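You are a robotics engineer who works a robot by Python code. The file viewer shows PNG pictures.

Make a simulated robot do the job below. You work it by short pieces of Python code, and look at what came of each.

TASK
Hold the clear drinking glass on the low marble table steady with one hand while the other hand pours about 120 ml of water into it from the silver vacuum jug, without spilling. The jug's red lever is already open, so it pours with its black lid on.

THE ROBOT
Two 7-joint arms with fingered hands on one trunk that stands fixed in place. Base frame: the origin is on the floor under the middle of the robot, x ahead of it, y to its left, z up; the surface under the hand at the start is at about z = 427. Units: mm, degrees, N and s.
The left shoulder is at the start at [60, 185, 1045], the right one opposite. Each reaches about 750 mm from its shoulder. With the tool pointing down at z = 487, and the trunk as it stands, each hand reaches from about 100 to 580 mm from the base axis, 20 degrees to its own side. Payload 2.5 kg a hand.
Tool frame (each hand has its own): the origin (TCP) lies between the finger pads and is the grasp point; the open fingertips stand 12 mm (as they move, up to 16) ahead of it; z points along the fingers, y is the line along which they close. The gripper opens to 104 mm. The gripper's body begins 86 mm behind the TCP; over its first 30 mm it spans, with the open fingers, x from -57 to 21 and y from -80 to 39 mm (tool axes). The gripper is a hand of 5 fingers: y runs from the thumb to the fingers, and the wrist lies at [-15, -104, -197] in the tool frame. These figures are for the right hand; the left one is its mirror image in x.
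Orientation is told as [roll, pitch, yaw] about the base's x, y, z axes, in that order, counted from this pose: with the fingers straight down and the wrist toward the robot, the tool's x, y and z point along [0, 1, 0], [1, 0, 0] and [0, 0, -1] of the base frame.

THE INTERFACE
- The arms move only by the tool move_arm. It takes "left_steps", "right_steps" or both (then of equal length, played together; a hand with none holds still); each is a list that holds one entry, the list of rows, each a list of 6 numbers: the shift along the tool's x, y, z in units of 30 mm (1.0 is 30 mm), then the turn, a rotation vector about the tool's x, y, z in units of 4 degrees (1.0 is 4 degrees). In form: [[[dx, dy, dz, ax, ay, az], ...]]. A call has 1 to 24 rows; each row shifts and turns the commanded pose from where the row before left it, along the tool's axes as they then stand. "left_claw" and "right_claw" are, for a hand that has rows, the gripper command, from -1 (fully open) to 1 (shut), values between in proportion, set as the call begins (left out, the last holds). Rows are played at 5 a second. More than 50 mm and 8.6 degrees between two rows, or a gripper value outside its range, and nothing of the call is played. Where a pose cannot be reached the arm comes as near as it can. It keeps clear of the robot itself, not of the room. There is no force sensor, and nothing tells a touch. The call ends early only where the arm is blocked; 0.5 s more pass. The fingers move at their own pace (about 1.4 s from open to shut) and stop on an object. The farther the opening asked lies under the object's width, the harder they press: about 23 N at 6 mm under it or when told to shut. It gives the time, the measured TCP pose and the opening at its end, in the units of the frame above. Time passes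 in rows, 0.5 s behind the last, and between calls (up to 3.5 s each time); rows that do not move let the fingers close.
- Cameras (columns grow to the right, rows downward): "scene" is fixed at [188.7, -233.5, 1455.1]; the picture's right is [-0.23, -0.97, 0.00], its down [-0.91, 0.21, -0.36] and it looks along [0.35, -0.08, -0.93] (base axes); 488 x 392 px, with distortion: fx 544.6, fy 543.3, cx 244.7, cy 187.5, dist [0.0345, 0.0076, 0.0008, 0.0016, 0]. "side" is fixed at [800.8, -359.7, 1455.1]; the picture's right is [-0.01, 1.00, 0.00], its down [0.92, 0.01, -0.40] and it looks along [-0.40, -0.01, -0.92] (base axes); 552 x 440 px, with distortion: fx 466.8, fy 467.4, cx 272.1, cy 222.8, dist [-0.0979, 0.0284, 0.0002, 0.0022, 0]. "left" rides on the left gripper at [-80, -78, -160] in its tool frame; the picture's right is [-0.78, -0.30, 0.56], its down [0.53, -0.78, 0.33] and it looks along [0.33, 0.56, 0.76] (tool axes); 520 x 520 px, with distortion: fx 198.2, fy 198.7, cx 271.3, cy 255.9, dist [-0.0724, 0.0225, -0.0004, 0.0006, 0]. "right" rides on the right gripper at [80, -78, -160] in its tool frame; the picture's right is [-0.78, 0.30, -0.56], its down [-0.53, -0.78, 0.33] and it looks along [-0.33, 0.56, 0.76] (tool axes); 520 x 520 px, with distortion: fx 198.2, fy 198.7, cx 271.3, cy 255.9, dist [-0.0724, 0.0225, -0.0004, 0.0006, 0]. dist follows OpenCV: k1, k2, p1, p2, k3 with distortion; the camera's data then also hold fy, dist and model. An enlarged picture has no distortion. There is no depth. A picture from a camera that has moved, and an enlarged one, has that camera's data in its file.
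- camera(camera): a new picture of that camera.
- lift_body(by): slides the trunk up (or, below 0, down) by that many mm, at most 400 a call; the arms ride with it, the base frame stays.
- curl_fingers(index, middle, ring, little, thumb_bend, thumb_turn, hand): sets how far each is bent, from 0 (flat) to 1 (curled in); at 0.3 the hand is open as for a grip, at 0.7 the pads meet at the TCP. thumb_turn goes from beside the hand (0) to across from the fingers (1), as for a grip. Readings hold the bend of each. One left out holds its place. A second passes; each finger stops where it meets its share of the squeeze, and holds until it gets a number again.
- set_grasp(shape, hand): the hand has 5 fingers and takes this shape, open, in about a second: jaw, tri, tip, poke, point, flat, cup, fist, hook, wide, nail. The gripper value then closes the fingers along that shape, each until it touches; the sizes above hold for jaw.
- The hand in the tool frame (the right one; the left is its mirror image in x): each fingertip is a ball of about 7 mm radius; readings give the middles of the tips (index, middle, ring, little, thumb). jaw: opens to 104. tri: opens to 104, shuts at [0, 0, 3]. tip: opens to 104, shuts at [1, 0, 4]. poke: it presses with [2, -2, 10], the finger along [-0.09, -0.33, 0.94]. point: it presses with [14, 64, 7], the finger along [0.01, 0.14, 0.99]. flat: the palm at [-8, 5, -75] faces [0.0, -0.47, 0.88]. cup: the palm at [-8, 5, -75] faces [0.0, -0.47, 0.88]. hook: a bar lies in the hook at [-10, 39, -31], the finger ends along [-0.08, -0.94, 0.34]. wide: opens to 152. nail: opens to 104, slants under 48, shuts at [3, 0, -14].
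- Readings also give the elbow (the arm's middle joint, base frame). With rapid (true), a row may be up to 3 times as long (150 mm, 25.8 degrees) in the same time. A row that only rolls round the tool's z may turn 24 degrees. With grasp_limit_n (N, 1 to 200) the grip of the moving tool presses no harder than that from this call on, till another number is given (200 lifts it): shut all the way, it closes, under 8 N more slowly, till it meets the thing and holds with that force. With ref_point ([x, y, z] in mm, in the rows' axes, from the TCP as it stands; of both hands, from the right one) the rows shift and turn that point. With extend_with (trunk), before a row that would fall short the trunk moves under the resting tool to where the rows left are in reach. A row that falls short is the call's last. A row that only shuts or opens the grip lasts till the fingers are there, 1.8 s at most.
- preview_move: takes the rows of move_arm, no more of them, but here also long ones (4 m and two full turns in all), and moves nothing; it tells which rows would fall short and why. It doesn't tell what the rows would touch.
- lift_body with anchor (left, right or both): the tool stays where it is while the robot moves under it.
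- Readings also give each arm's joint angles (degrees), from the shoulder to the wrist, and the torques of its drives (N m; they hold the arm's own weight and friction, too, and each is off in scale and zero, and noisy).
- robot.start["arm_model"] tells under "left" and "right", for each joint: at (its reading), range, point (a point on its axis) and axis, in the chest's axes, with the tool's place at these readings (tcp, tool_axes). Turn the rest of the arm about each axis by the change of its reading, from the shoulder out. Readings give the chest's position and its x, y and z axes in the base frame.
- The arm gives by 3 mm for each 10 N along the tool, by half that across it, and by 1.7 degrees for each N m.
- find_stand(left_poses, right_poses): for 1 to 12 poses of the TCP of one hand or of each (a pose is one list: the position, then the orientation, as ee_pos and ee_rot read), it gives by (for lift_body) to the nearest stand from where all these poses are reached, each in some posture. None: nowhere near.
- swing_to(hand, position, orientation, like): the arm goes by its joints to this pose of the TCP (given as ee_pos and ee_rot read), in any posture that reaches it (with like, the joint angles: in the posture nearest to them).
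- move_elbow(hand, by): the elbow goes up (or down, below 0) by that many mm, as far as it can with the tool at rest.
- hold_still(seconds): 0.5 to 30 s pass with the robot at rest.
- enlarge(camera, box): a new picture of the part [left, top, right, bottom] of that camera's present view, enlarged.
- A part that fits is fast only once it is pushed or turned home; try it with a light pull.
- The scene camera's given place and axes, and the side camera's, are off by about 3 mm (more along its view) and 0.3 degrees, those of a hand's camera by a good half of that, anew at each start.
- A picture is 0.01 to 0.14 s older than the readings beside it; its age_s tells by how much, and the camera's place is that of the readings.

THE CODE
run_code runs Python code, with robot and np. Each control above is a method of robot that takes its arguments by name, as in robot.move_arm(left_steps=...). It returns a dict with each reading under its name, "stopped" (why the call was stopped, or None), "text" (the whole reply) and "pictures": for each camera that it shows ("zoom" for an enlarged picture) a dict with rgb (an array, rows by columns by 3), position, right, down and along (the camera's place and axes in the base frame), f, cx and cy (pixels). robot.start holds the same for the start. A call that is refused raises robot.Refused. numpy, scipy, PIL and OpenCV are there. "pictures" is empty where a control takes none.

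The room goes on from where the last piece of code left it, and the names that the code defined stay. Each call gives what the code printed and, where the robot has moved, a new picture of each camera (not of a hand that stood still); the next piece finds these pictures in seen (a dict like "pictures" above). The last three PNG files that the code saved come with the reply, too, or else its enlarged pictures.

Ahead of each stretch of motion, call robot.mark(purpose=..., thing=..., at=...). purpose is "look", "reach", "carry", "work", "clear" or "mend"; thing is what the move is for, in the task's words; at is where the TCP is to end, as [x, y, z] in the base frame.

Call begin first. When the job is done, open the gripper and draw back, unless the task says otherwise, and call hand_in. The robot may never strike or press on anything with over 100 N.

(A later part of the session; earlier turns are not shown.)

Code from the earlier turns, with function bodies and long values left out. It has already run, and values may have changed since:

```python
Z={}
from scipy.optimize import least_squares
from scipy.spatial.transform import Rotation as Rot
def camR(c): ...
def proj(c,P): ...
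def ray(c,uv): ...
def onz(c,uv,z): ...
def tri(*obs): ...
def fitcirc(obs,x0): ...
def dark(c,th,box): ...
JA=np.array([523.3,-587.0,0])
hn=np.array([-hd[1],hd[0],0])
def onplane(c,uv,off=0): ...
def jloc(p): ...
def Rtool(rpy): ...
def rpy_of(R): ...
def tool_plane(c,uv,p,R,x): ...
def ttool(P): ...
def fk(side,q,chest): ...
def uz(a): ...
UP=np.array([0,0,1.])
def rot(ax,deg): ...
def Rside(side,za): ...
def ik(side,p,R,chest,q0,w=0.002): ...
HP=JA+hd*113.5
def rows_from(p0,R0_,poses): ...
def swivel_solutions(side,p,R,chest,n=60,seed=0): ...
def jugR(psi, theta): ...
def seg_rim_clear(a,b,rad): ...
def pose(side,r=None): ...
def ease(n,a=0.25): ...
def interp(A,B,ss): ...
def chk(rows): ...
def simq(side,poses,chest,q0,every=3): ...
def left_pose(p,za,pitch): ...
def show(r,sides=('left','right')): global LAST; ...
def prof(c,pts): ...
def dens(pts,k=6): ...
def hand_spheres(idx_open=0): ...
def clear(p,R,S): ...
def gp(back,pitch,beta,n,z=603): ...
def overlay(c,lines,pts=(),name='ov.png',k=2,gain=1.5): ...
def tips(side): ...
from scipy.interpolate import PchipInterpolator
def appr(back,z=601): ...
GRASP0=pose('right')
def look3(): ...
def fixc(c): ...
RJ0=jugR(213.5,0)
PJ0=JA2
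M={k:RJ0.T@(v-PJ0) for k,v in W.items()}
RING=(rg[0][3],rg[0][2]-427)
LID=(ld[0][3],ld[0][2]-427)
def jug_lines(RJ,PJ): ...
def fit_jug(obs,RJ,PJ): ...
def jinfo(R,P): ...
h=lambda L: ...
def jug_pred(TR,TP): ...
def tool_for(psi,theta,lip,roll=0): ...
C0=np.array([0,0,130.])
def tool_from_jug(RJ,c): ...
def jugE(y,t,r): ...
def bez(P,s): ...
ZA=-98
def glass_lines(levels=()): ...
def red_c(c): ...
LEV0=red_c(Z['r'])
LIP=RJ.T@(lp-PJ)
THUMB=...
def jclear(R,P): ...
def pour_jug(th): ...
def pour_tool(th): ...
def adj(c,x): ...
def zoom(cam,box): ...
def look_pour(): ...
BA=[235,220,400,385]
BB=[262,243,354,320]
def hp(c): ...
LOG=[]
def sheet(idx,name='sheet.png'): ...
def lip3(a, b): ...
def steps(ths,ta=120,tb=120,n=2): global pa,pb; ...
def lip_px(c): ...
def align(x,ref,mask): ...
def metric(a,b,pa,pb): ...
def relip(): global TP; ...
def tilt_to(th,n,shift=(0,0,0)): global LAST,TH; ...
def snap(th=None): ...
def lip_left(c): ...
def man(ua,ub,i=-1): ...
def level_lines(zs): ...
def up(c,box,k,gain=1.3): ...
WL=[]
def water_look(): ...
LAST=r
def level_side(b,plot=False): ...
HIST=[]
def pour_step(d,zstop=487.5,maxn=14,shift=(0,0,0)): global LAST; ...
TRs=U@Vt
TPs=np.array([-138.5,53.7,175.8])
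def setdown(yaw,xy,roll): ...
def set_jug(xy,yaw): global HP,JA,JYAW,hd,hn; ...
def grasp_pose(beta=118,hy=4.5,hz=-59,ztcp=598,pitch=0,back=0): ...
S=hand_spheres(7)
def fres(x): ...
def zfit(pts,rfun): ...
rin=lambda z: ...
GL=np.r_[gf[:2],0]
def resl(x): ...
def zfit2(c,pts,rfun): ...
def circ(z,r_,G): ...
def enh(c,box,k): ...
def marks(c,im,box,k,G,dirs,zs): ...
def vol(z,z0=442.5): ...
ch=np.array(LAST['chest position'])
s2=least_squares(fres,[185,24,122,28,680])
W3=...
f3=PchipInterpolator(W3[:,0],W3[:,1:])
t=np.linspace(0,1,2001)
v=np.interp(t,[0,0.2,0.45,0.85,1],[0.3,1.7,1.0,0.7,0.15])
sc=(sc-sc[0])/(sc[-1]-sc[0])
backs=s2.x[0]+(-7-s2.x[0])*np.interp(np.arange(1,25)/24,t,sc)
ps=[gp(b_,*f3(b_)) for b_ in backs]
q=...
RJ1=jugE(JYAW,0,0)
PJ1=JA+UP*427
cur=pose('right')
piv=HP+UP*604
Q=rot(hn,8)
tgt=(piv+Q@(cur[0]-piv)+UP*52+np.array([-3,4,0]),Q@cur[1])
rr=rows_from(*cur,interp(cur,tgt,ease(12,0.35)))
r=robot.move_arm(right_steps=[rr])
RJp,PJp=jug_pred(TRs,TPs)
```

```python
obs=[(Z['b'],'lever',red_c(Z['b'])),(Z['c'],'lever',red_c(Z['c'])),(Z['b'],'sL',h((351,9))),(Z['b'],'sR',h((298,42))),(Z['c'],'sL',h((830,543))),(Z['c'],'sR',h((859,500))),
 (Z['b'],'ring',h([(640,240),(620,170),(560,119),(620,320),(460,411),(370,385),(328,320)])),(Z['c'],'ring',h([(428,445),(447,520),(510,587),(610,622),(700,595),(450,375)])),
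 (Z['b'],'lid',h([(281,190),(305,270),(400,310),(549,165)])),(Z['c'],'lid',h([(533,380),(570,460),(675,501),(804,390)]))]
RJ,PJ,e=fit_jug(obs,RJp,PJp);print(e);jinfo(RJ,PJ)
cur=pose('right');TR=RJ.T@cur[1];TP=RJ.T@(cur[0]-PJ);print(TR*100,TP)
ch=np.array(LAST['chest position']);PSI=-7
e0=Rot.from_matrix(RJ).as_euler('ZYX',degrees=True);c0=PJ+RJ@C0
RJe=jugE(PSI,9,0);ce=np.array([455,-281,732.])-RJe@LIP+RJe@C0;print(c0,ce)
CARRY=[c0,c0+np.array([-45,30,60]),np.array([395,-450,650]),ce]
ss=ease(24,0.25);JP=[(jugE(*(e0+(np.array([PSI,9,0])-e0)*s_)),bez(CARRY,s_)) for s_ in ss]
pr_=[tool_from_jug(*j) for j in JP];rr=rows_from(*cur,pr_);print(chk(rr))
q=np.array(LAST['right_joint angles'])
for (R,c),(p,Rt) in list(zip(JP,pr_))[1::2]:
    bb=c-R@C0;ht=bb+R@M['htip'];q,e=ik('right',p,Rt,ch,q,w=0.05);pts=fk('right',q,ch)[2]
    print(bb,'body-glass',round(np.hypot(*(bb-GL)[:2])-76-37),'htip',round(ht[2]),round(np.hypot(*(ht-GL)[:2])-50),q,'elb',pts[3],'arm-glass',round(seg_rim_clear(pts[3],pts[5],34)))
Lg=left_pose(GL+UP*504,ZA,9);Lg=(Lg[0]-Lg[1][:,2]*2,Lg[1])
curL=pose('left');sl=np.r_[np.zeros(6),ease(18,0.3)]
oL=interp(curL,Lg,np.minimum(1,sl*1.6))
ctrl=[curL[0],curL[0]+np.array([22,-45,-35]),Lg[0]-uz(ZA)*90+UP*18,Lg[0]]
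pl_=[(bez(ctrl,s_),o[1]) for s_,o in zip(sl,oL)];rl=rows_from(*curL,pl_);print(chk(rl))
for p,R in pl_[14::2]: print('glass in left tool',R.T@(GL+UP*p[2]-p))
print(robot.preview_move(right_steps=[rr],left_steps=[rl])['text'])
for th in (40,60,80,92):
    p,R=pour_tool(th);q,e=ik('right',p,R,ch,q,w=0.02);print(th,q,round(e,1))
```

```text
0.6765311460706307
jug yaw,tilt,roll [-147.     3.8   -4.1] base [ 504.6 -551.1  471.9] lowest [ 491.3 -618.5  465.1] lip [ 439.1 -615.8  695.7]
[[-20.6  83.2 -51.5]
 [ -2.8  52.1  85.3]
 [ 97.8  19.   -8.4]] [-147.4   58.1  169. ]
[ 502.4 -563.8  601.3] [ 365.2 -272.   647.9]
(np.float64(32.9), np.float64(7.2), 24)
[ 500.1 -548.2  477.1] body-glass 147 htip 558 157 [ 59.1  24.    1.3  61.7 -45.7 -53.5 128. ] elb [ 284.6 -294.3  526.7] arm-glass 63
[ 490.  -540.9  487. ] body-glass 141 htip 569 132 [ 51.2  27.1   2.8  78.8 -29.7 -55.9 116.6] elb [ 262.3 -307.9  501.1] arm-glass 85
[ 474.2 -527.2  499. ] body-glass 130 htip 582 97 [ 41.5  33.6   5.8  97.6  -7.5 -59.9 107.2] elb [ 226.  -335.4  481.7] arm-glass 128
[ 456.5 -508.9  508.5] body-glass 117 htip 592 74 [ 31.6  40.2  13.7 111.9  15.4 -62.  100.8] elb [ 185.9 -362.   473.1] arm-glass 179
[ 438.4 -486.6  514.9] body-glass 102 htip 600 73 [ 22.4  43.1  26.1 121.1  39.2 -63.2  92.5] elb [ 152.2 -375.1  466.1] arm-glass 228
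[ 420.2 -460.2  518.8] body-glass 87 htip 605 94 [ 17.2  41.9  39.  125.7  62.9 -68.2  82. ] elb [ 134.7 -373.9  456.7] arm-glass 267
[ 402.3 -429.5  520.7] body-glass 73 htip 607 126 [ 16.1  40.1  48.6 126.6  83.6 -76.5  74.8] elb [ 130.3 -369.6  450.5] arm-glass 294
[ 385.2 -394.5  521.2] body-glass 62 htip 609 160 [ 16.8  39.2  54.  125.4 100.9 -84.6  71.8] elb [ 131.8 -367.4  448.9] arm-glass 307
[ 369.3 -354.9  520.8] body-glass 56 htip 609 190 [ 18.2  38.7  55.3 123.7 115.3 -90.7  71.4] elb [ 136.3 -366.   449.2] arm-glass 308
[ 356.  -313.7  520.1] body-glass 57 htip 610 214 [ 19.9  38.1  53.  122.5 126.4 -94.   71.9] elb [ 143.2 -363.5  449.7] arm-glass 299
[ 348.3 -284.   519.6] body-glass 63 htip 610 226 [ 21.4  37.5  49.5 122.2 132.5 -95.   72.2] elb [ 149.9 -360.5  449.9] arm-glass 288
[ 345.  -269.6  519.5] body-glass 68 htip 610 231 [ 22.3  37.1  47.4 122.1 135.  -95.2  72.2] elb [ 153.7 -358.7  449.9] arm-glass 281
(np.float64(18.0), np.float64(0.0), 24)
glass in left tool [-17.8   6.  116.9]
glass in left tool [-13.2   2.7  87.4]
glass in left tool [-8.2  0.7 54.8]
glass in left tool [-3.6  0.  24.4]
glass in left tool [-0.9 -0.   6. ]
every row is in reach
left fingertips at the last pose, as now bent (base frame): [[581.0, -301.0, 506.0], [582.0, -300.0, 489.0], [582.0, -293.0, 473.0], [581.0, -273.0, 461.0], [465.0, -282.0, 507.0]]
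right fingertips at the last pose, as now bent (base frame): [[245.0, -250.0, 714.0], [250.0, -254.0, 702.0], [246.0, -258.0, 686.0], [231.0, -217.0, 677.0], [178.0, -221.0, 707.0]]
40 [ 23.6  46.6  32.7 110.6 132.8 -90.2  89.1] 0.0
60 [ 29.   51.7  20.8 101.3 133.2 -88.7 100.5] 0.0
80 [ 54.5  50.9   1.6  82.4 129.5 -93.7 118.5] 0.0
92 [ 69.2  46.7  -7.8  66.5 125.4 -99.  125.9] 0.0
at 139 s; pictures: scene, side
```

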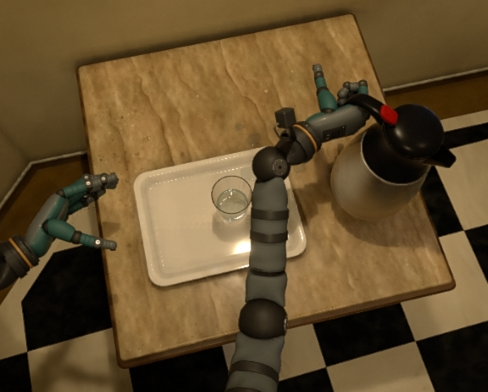

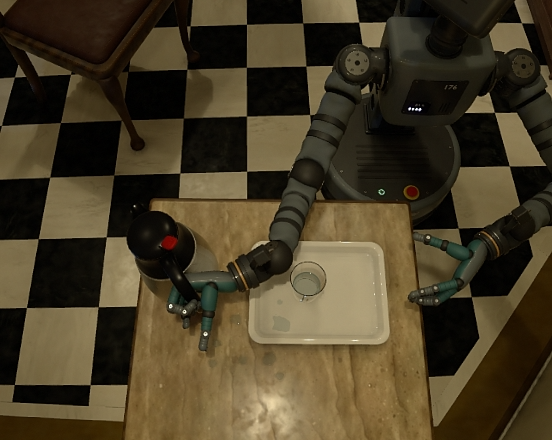

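```python
robot.mark(purpose="mend",thing="silver vacuum jug",at=[float(v) for v in pr_[-1][0]])
r=robot.move_arm(right_steps=[rr],left_steps=[rl]);show(r)
if r['stopped'] is None and np.linalg.norm(pose('left')[0]-Lg[0])<4:
    robot.mark(purpose="mend",thing="clear drinking glass",at=[float(v) for v in Lg[0]])
    r=robot.move_arm(left_steps=[[[0,0,0,0,0,0]]],left_claw=1.0,grasp_limit_n=9);show(r,['left'])
RJp,PJp=jug_pred(TR,TP);jinfo(RJp,PJp)
Z['c']=zoom('side',[265,105,365,240]);Z['d']=zoom('scene',[175,185,295,345])
Z['r']=zoom('right',[270,50,520,300]);print('lever',red_c(Z['r']))
for k in 'cd': overlay(Z[k],jug_lines(RJp,PJp),[],f'ov_{k}.png')
water_look();print(level_side(WL[-1][1]))
```

```text
t 145.6 stopped None chest [3.6, -2.1, 637.9]
left [525.4, -287.7, 503.0] [-81.6, 3.2, -8.1] w 96.9 q [65.7, -6.6, -75.1, 56.5, 68.9, -8.8, 78.5] elb [304.0, 136.6, 532.3]
   tq [11.26, -3.74, 4.41, 4.09, -0.05, 1.63, -0.11] bend [0.3, 0.3, 0.3, 0.32, 0.35, 0.97] tips [[-5.8, 58.7, 3.1], [10.5, 58.8, 4.1], [27.8, 59.3, 0.4], [42.6, 56.5, -18.0], [-0.1, -59.2, 1.0]]
right [233.3, -197.3, 711.8] [90.1, -2.5, 24.4] w 57.9 q [21.0, 38.5, 47.2, 122.9, 135.6, -93.6, 72.2] elb [144.6, -364.6, 451.1]
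   tq [8.38, 5.49, 4.08, 0.3, 0.99, 3.11, -1.26] bend [0.96, 1.0, 0.98, 0.8, 0.33, 0.99] tips [[4.4, -10.5, -52.4], [-9.8, -9.6, -57.1], [-24.1, -14.8, -58.6], [-28.5, -17.9, -22.8], [0.1, -60.4, 1.4]]
t 147.8 stopped None chest [3.6, -2.1, 637.9]
left [525.3, -287.7, 503.0] [-81.6, 3.1, -8.1] w 62.6 q [65.7, -6.6, -75.0, 56.5, 68.9, -8.8, 78.5] elb [304.0, 136.6, 532.3]
   tq [11.33, -3.63, 4.37, 3.64, 0.02, 1.75, -0.09] bend [0.45, 0.45, 0.47, 0.34, 0.47, 0.99] tips [[-5.7, 40.5, 4.1], [10.6, 38.6, 3.3], [28.3, 38.7, -0.5], [43.0, 52.9, -17.5], [-0.4, -38.0, 3.1]]
jug yaw,tilt,roll [-7.   9.4 -0.1] base [ 343.3 -270.   521.2] lowest [ 410.9 -278.3  509.9] lip [ 454.4 -281.5  735.8]
lever [110.   91.4]
(np.float64(486.0), 0.095)
at 148 s; pictures: scene, right, left, side, ov_c.png, ov_d.png, water.png
```

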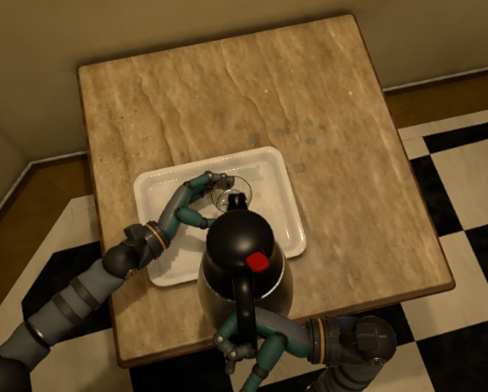

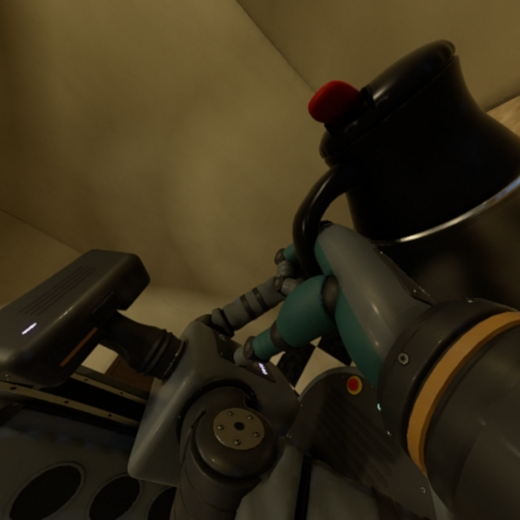

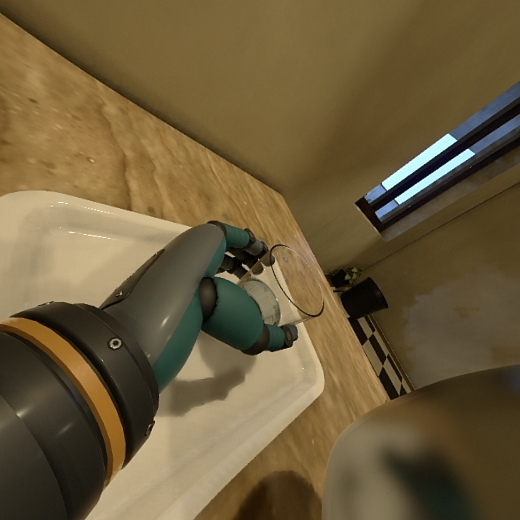

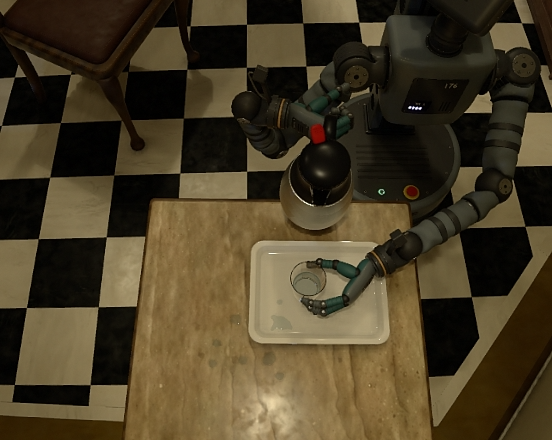

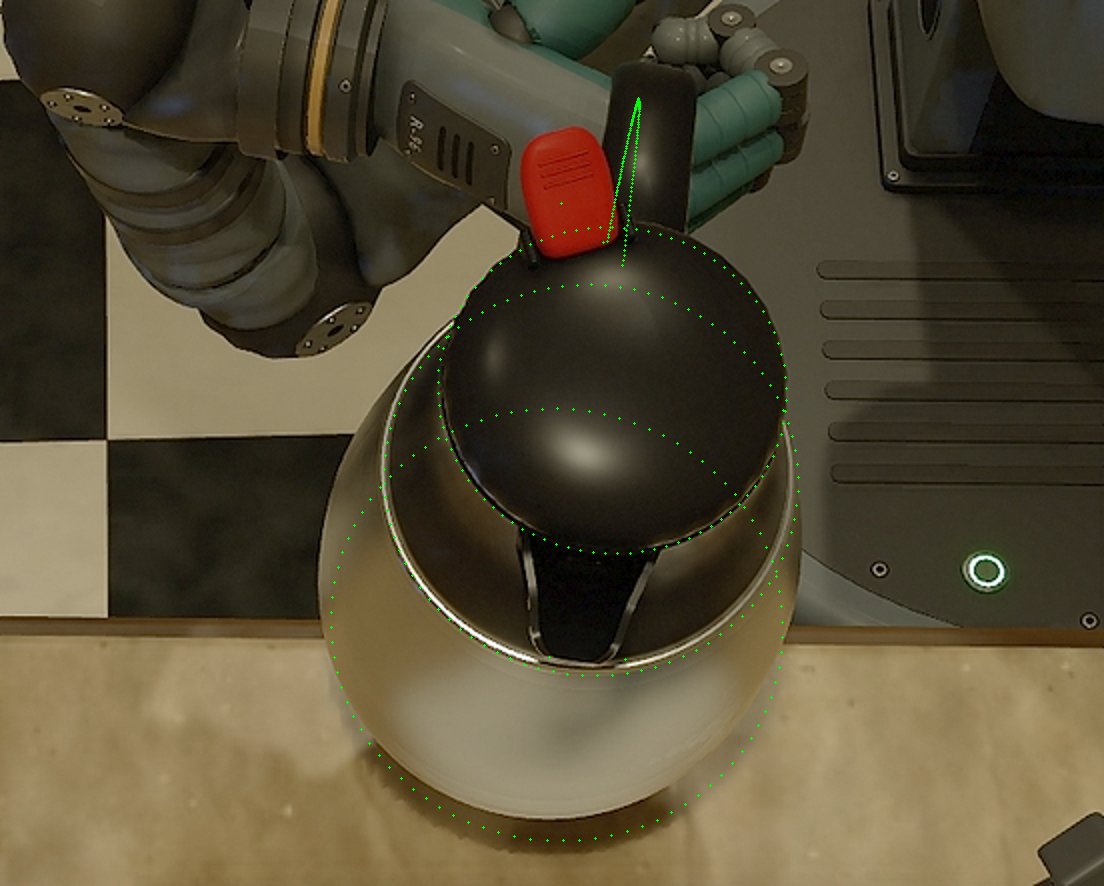

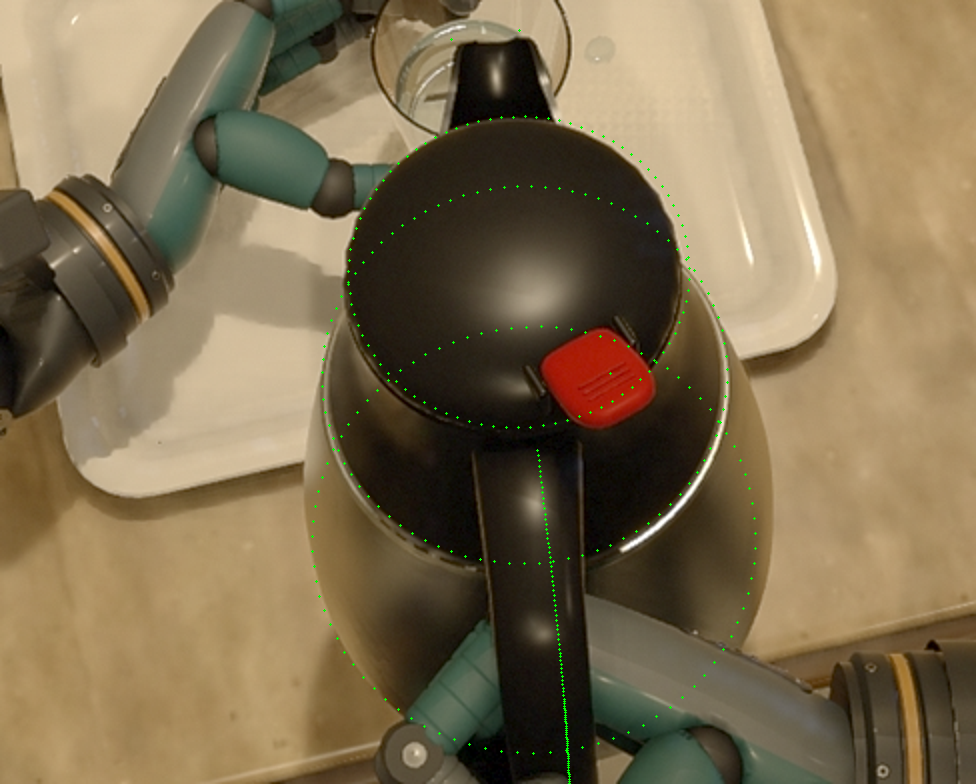

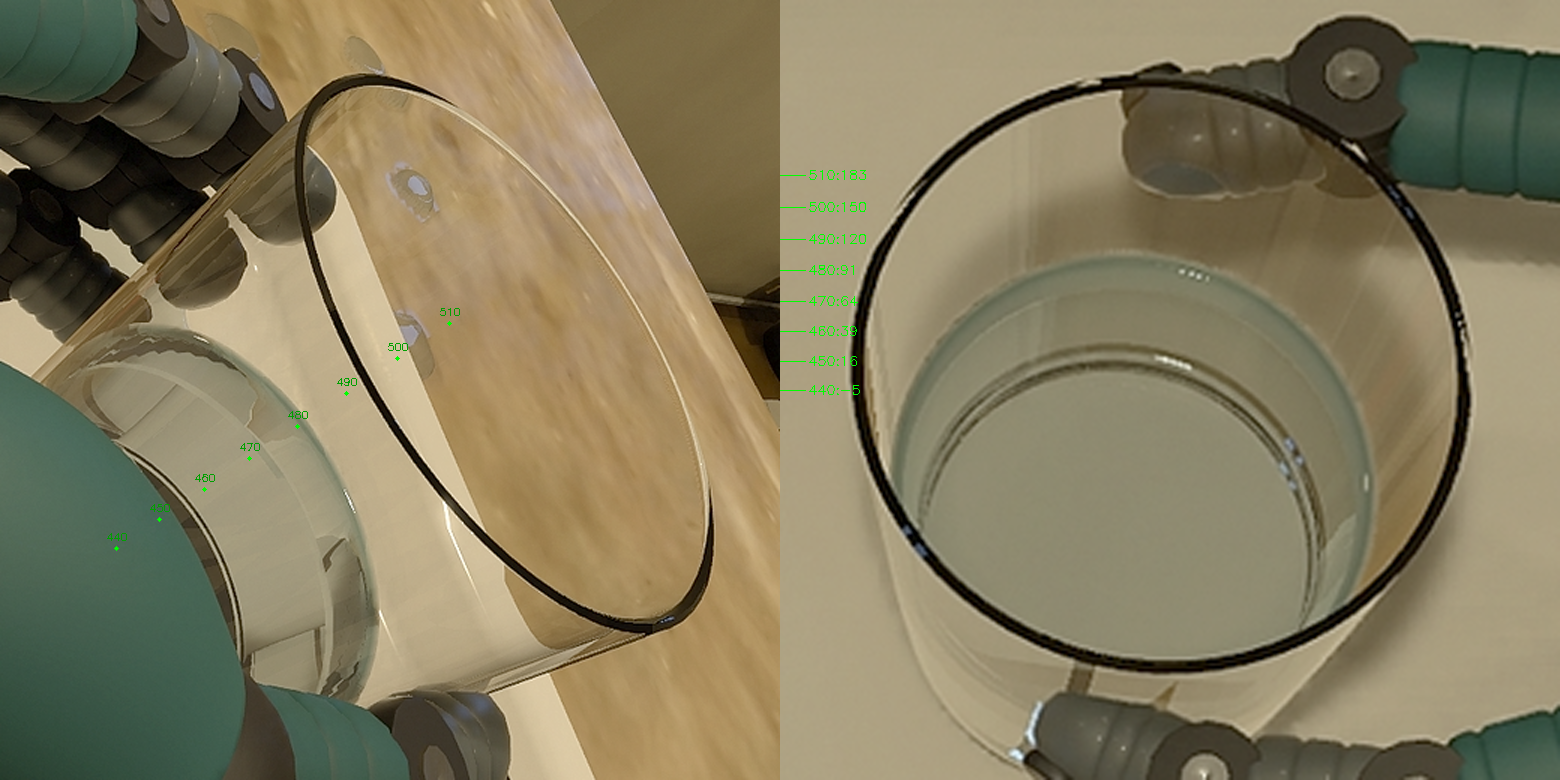

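```python
import inspect
print(M, RING, LID)
print('TR',TR,'TP',TP); print(TRs if 'TRs' in globals() else None, TPs if 'TPs' in globals() else None)
for l in LOG: print(l[0],l[1])
for h_ in HIST: print(h_[:4])
RJp,PJp=look_pour()
```

```text
{'lever': array([-42. , -19.8, 252.2]), 'sL': array([ 75.8,  -7.9, 229.1]), 'sR': array([ 74.2,  11.8, 231. ]), 'htip': array([-113.3,   -1. ,   73.6]), 'lip': array([ 76. ,   1.5, 226.5])} (np.float64(59.831228777836834), np.float64(161.9638128218245)) (np.float64(46.488088802726146), np.float64(232.07659982233565))
TR [[-0.2  0.8 -0.5]
 [-0.   0.5  0.9]
 [ 1.   0.2 -0.1]] TP [-147.4   58.1  169. ]
[[-0.2  0.9 -0.5]
 [-0.   0.5  0.9]
 [ 1.   0.2 -0.1]] [-138.5   53.7  175.8]
49.5 41.9
52 42.8
54.5 43.6
52.3 44.3
55 45.2
57.5 46.6
60 47.5
62.3 48.4
64.5 49.2
66.7 50.2
68.9 51.1
71.1 51.9
73.3 52.8
75.5 53.5
77.7 54.3
79.9 55.2
82.3 56.2
84.6 57.0
86.9 57.8
88.4 64.1
(66.9, 89.7, np.float64(466.5), 0.088)
(67.9, 89.7, np.float64(470.0), 0.098)
(69.0, 89.7, np.float64(473.5), 0.09)
(70.1, 89.7, np.float64(476.5), 0.098)
(71.2, 89.7, np.float64(479.5), 0.096)
(71.9, 89.7, np.float64(481.5), 0.096)
(73.0, 89.7, np.float64(483.5), 0.096)
(74.1, 89.7, np.float64(486.5), 0.095)
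jug yaw,tilt,roll [-7.   9.4 -0.1] base [ 343.3 -270.   521.2] lowest [ 410.9 -278.3  509.9] lip [ 454.4 -281.5  735.8]
LIP [ 454.9 -281.4  732.9]
lever [110.1  91.5] [ 96.8 135. ]
at 148 s; pictures: ov_a.png, ov_b.png, ov_c.png
```

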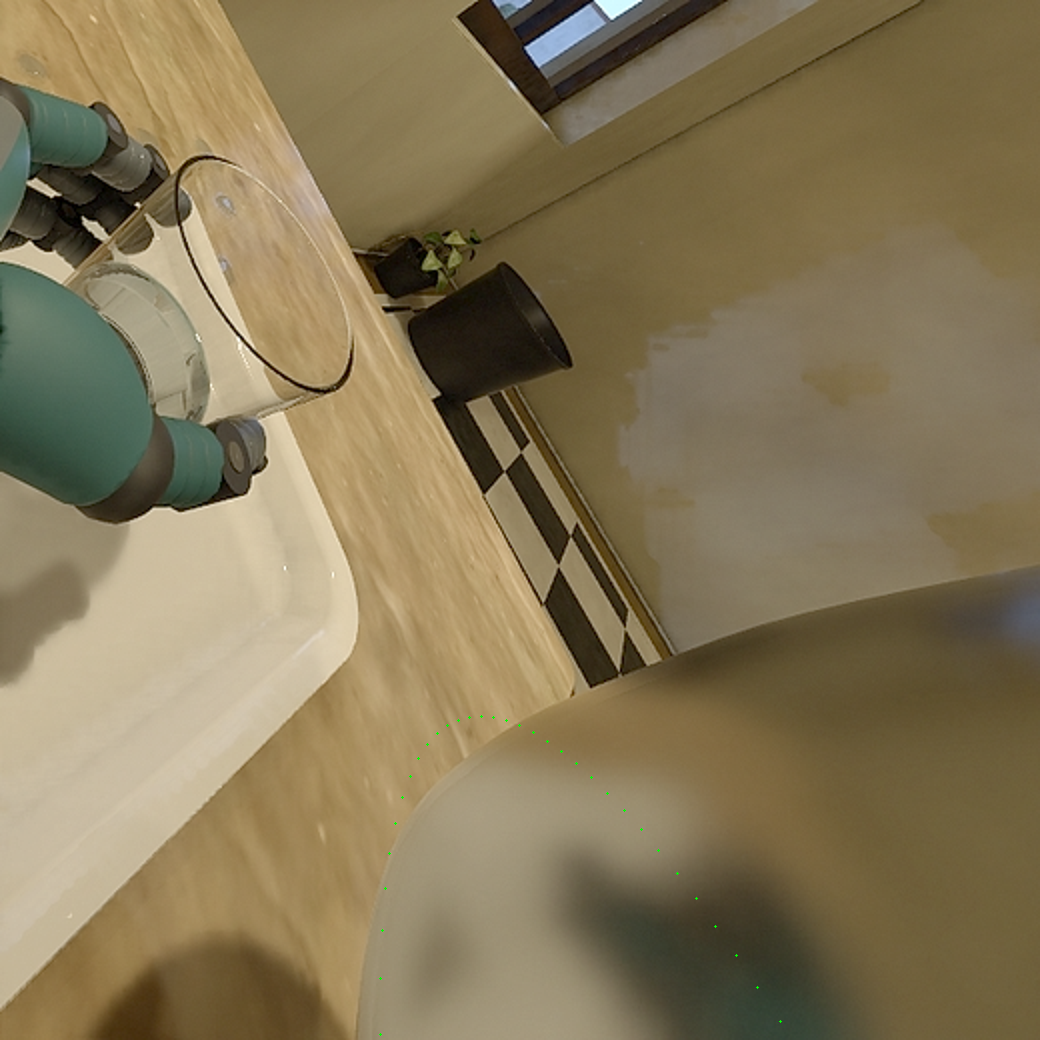

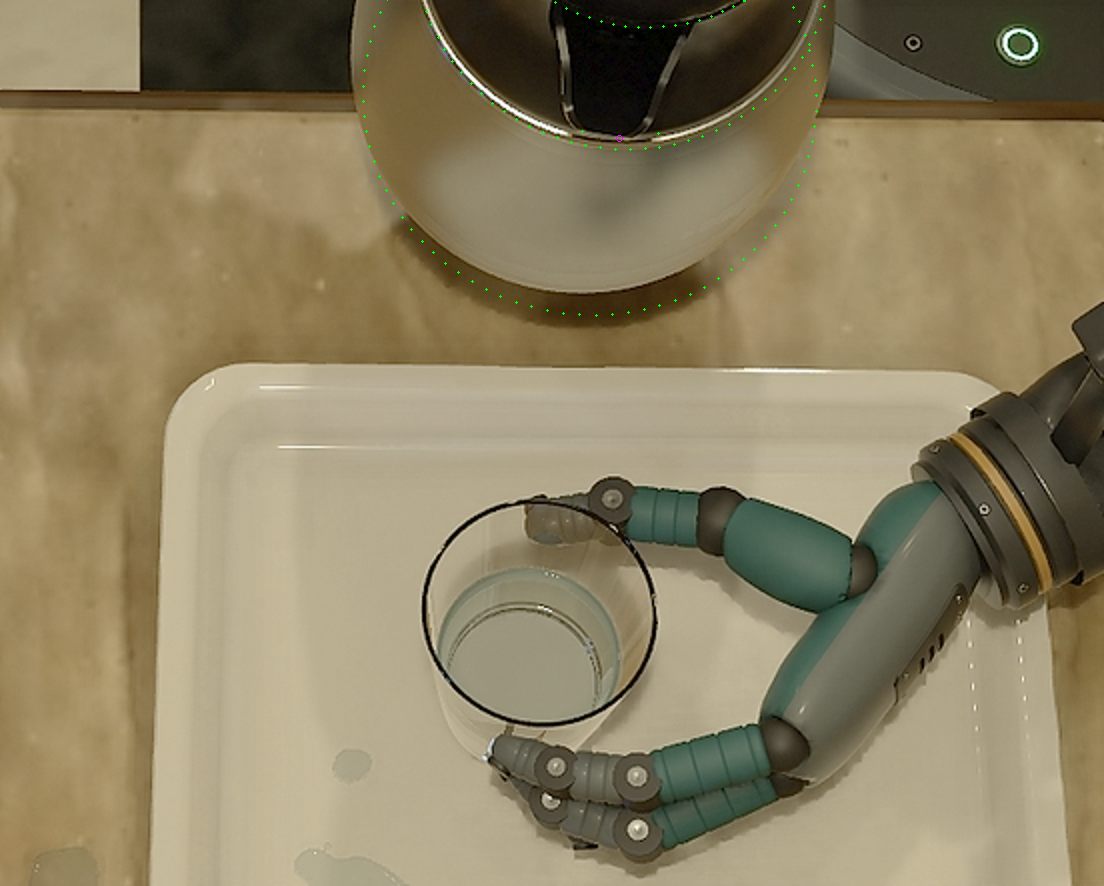

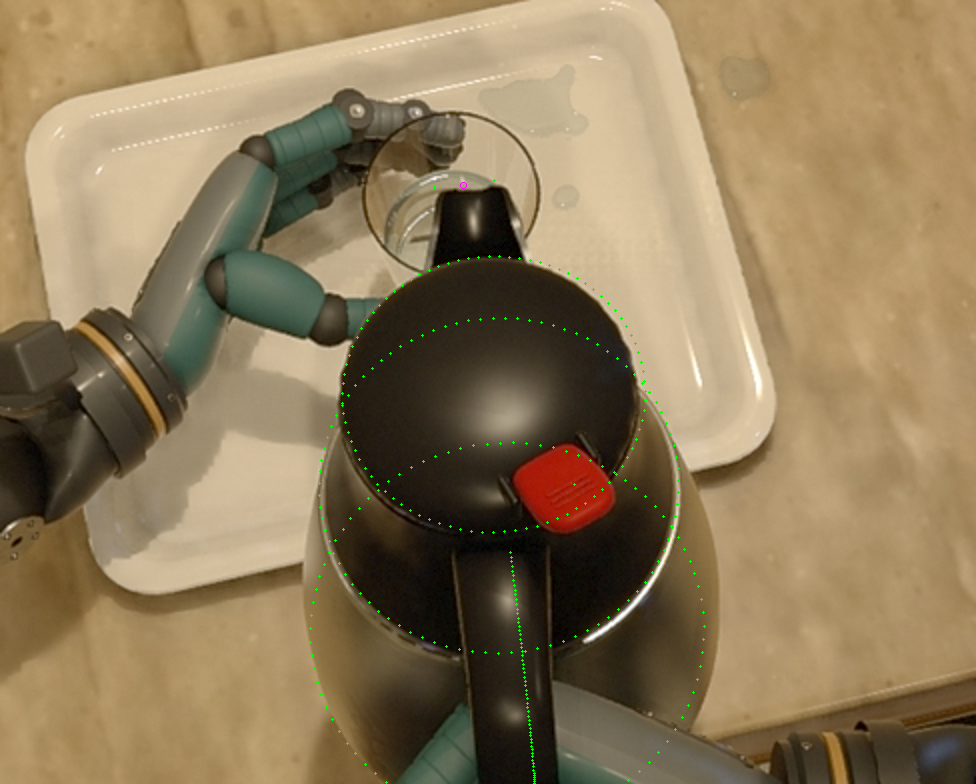

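```python
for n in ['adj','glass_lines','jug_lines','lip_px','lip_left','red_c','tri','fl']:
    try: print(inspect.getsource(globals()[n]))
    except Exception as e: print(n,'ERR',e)
print(THUMB)
a=zoom('left',BA);b=zoom('side',BB)
overlay(a,glass_lines(),[],'ov_a.png');overlay(b,glass_lines(),[],'ov_b.png')
```

```text
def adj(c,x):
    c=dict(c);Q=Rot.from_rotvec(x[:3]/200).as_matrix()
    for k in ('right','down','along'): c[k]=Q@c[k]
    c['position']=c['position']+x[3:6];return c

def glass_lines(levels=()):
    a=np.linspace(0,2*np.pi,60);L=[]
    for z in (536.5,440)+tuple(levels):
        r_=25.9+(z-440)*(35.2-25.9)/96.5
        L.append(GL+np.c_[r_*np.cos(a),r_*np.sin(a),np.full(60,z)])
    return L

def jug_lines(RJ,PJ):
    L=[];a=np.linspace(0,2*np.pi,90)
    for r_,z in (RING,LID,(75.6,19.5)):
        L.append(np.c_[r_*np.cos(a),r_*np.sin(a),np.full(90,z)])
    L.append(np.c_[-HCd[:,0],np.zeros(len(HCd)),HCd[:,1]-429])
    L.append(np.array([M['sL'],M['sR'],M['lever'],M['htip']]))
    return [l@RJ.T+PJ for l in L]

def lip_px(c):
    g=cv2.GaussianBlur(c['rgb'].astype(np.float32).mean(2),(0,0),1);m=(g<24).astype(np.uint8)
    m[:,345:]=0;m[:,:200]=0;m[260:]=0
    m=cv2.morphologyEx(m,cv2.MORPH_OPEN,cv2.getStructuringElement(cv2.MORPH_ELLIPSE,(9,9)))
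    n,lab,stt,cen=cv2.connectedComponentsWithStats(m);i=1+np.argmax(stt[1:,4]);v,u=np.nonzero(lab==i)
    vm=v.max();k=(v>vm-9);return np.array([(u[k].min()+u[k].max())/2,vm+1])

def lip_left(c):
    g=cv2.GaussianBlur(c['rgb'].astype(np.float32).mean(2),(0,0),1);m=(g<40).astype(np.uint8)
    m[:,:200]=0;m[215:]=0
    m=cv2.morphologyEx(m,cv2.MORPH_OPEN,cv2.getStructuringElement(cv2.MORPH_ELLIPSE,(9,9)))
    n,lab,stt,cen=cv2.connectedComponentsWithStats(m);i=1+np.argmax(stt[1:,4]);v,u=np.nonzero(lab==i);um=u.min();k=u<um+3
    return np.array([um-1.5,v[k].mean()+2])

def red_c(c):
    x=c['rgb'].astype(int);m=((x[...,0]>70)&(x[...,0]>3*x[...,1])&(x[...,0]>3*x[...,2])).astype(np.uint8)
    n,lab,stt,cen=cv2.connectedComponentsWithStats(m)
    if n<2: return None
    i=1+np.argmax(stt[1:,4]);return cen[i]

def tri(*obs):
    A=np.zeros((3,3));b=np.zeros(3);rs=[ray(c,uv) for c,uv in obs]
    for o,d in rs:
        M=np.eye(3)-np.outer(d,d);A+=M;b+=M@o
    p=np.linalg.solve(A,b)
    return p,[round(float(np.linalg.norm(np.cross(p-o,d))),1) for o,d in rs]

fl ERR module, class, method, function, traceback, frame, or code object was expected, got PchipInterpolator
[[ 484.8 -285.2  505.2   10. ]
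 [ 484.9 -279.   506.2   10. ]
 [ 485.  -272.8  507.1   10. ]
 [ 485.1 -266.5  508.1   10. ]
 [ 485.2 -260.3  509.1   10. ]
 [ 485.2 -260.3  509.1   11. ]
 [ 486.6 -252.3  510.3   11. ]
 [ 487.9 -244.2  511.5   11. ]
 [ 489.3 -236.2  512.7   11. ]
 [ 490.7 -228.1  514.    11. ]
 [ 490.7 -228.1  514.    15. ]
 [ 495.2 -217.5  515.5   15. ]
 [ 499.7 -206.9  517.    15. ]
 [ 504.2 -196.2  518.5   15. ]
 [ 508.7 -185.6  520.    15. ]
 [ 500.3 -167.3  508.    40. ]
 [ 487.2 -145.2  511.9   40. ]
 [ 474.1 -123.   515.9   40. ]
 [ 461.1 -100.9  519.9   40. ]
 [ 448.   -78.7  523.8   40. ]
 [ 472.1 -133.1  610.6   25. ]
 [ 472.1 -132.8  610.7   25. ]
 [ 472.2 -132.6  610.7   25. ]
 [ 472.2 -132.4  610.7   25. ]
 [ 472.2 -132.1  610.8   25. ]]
at 148 s; pictures: ov_a.png, ov_b.png
```

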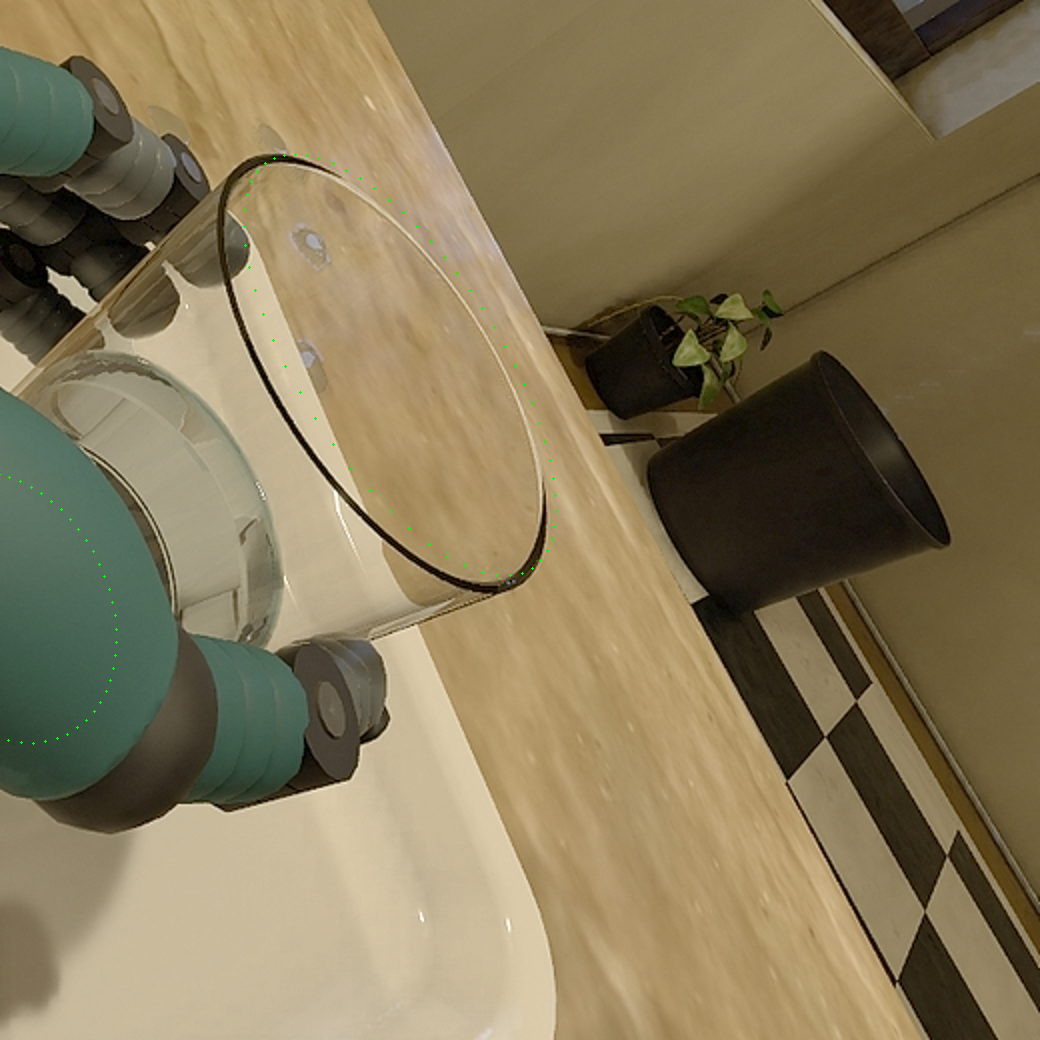

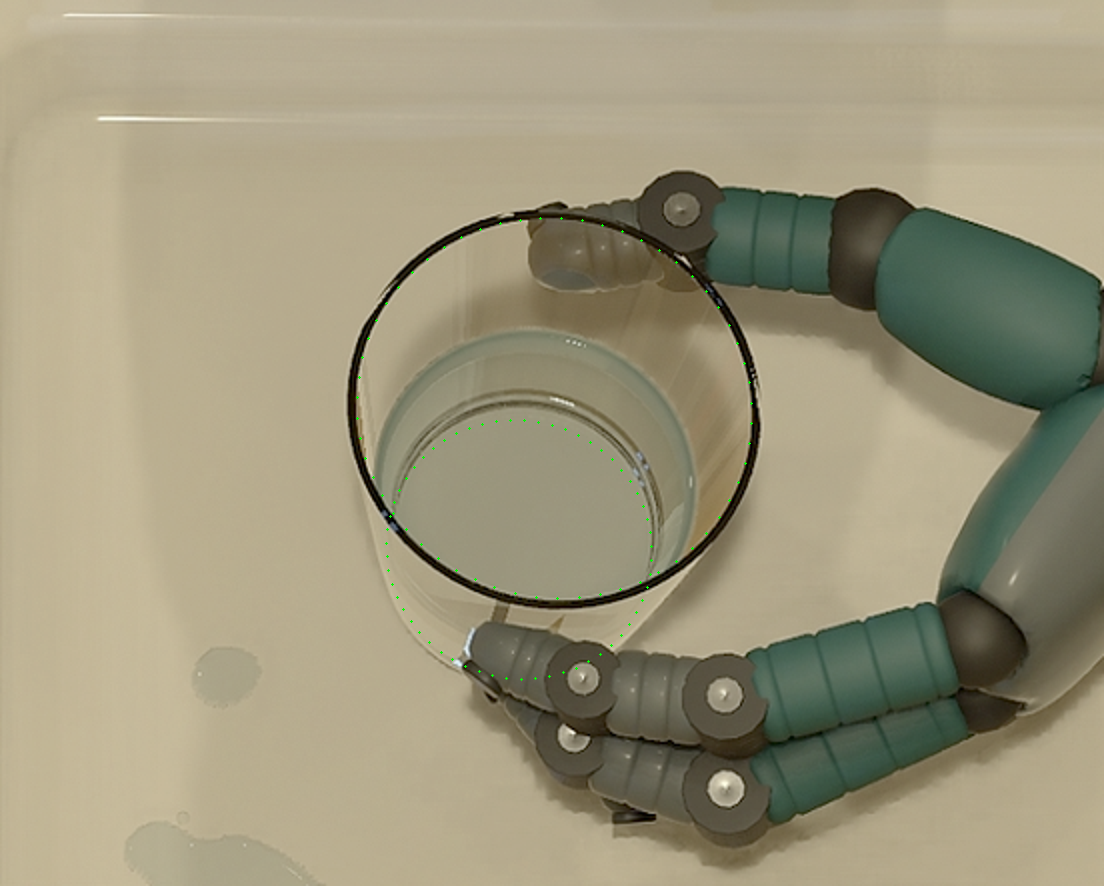

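```python
pts=np.array([(222,215),(232,300),(262,372),(305,442),(365,516),(430,568),(490,588),(530,570),(543,520),(540,460),(517,385),(470,305),(410,237),(340,178),(280,159),(240,170)])/2-0.5
an=np.linspace(0,2*np.pi,1440);RIM=GL+np.c_[36.0*np.cos(an),36.0*np.sin(an),np.full(1440,536.5)]
def rr(x):
    c=adj(a,x);q=proj(c,RIM);r=[]
    for u in pts:
        i=np.argmin(np.linalg.norm(q-u,axis=1));t=q[(i+2)%1439]-q[i-2];t/=np.linalg.norm(t)
        r.append((u[0]-q[i,0])*t[1]-(u[1]-q[i,1])*t[0])
    return np.r_[r,x*0.4]
s=least_squares(rr,np.zeros(6));print(s.x,np.round(s.fun[:16],1))
c=adj(a,s.x);LC={k:c[k] for k in ('right','down','along','position')}
from scipy.interpolate import PchipInterpolator
LT=np.array([[9.4,70,733],[16,50,717],[24,33,696],[32,25,671],[40,22,646],[47,20,624],[55,19,602],[61,18,587],[70,17,570],[80,15,558],[88,14,555],[115,14,555]])
fl=PchipInterpolator(LT[:,0],LT[:,1:])
for th in [9.4,16,24,32,40,47,55,61,70,80,85,90]:
    R,P=pour_jug(th);out=[]
    for d in (0,-6,-12):
        # settle about the grip
        g=np.array([-100,0,190.]);R2=jugE(PSI,th+d,0);P2=P+R@g-R2@g;out.append(jclear(R2,P2))
    p,Rt=pour_tool(th);print(th,np.round(p),np.round(rpy_of(Rt)),out)
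print(pose('right')[0])
```

```text
[ 1.6 -1.3 -0.6 -0.2 -1.5  3.1] [-0.2 -0.5  0.1  0.7  0.1 -0.3 -0.5  0.1  1.7 -0.2 -1.9 -1.2  0.8  0.1  1.  -0.5]
9.4 [ 234. -197.  712.] [90. -3. 24.] [array([83., 58., 65., 58.]), array([98., 73., 50., 45.]), array([110.,  88.,  37.,  37.])]
16 [ 253. -200.  723.] [93.  3. 24.] [array([74., 49., 62., 57.]), array([86., 61., 48., 42.]), array([101.,  76.,  32.,  30.])]
24 [ 273. -202.  734.] [98.  9. 25.] [array([65., 41., 62., 59.]), array([74., 49., 48., 45.]), array([86., 61., 34., 30.])]
32 [ 288. -204.  740.] [102.  16.  26.] [array([56., 42., 65., 63.]), array([61., 36., 52., 50.]), array([70., 45., 39., 36.])]
40 [ 303. -206.  745.] [107.  23.  27.] [array([50., 49., 67., 68.]), array([52., 36., 57., 55.]), array([57., 32., 44., 42.])]
47 [ 318. -208.  748.] [111.  29.  29.] [array([48., 56., 65., 68.]), array([47., 40., 56., 57.]), array([48., 28., 45., 45.])]
55 [ 338. -210.  752.] [117.  35.  32.] [array([51., 63., 62., 67.]), array([46., 48., 53., 57.]), array([44., 33., 44., 46.])]
61 [ 356. -212.  754.] [122.  39.  35.] [array([57., 68., 49., 64.]), array([49., 53., 49., 55.]), array([44., 38., 40., 45.])]
70 [ 384. -216.  760.] [131.  46.  41.] [array([73., 76., 33., 57.]), array([61., 63., 43., 52.]), array([52., 48., 35., 43.])]
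80 [ 421. -220.  768.] [143.  52.  51.] [array([97., 89., 21., 47.]), array([83., 76., 29., 51.]), array([71., 61., 31., 42.])]
85 [ 440. -223.  773.] [150.  54.  56.] [array([112.,  98.,  18.,  45.]), array([97., 85., 25., 52.]), array([84., 71., 31., 44.])]
90 [ 460. -225.  778.] [158.  56.  63.] [array([128., 103.,  18.,  45.]), array([113.,  96.,  23.,  56.]), array([98., 82., 29., 48.])]
[ 233.6 -197.7  712. ]
at 148 s; pictures: none, as the robot has not moved
```

```python
TH=9.4
ps=[pour_tool(TH+(58-TH)*s) for s in ease(16)]
rows=rows_from(*pose('right'),ps);print(chk(rows))
robot.mark(purpose="mend",thing="silver vacuum jug: top the glass up to 120 ml",at=[float(v) for v in ps[-1][0]])
r=robot.move_arm(right_steps=[rows]);show(r);TH=58
RJp,PJp=look_pour()
```

```text
(np.float64(11.1), np.float64(3.8), 16)
t 152.1 stopped None chest [3.8, -2.2, 637.9]
left [525.6, -287.7, 502.9] [-81.6, 3.1, -8.2] w 62.3 q [65.7, -6.6, -75.0, 56.6, 68.8, -8.9, 78.6] elb [304.0, 136.6, 532.3]
   tq [11.58, -3.58, 4.39, 3.96, -0.01, 1.65, -0.07] bend [0.45, 0.45, 0.47, 0.34, 0.47, 1.0] tips [[-5.7, 40.5, 4.1], [10.3, 39.2, 3.9], [28.3, 38.7, -0.5], [43.4, 54.0, -16.1], [-0.4, -38.0, 3.1]]
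right [345.8, -211.1, 752.7] [119.0, 36.7, 33.7] w 58.0 q [32.0, 58.6, 17.1, 102.2, 138.7, -83.4, 99.1] elb [145.6, -420.4, 532.4]
   tq [10.51, 5.78, 6.96, 0.33, 1.77, 2.59, -0.47] bend [0.97, 1.0, 0.99, 0.81, 0.33, 0.99] tips [[4.0, -10.6, -52.1], [-9.5, -7.5, -58.2], [-25.2, -9.2, -60.8], [-30.1, -19.0, -24.2], [0.1, -60.4, 1.4]]
jug yaw,tilt,roll [-6.8 57.4  0.1] base [ 276.6 -261.   537.4] lowest [ 313.5 -265.4  479.3] lip [ 509.3 -287.2  598.3]
LIP [ 507.4 -286.8  596. ]
lever [ 36.4 120. ] [ 96.8 135. ]
at 152 s; pictures: scene, right, side, ov_a.png, ov_b.png, ov_c.png
```

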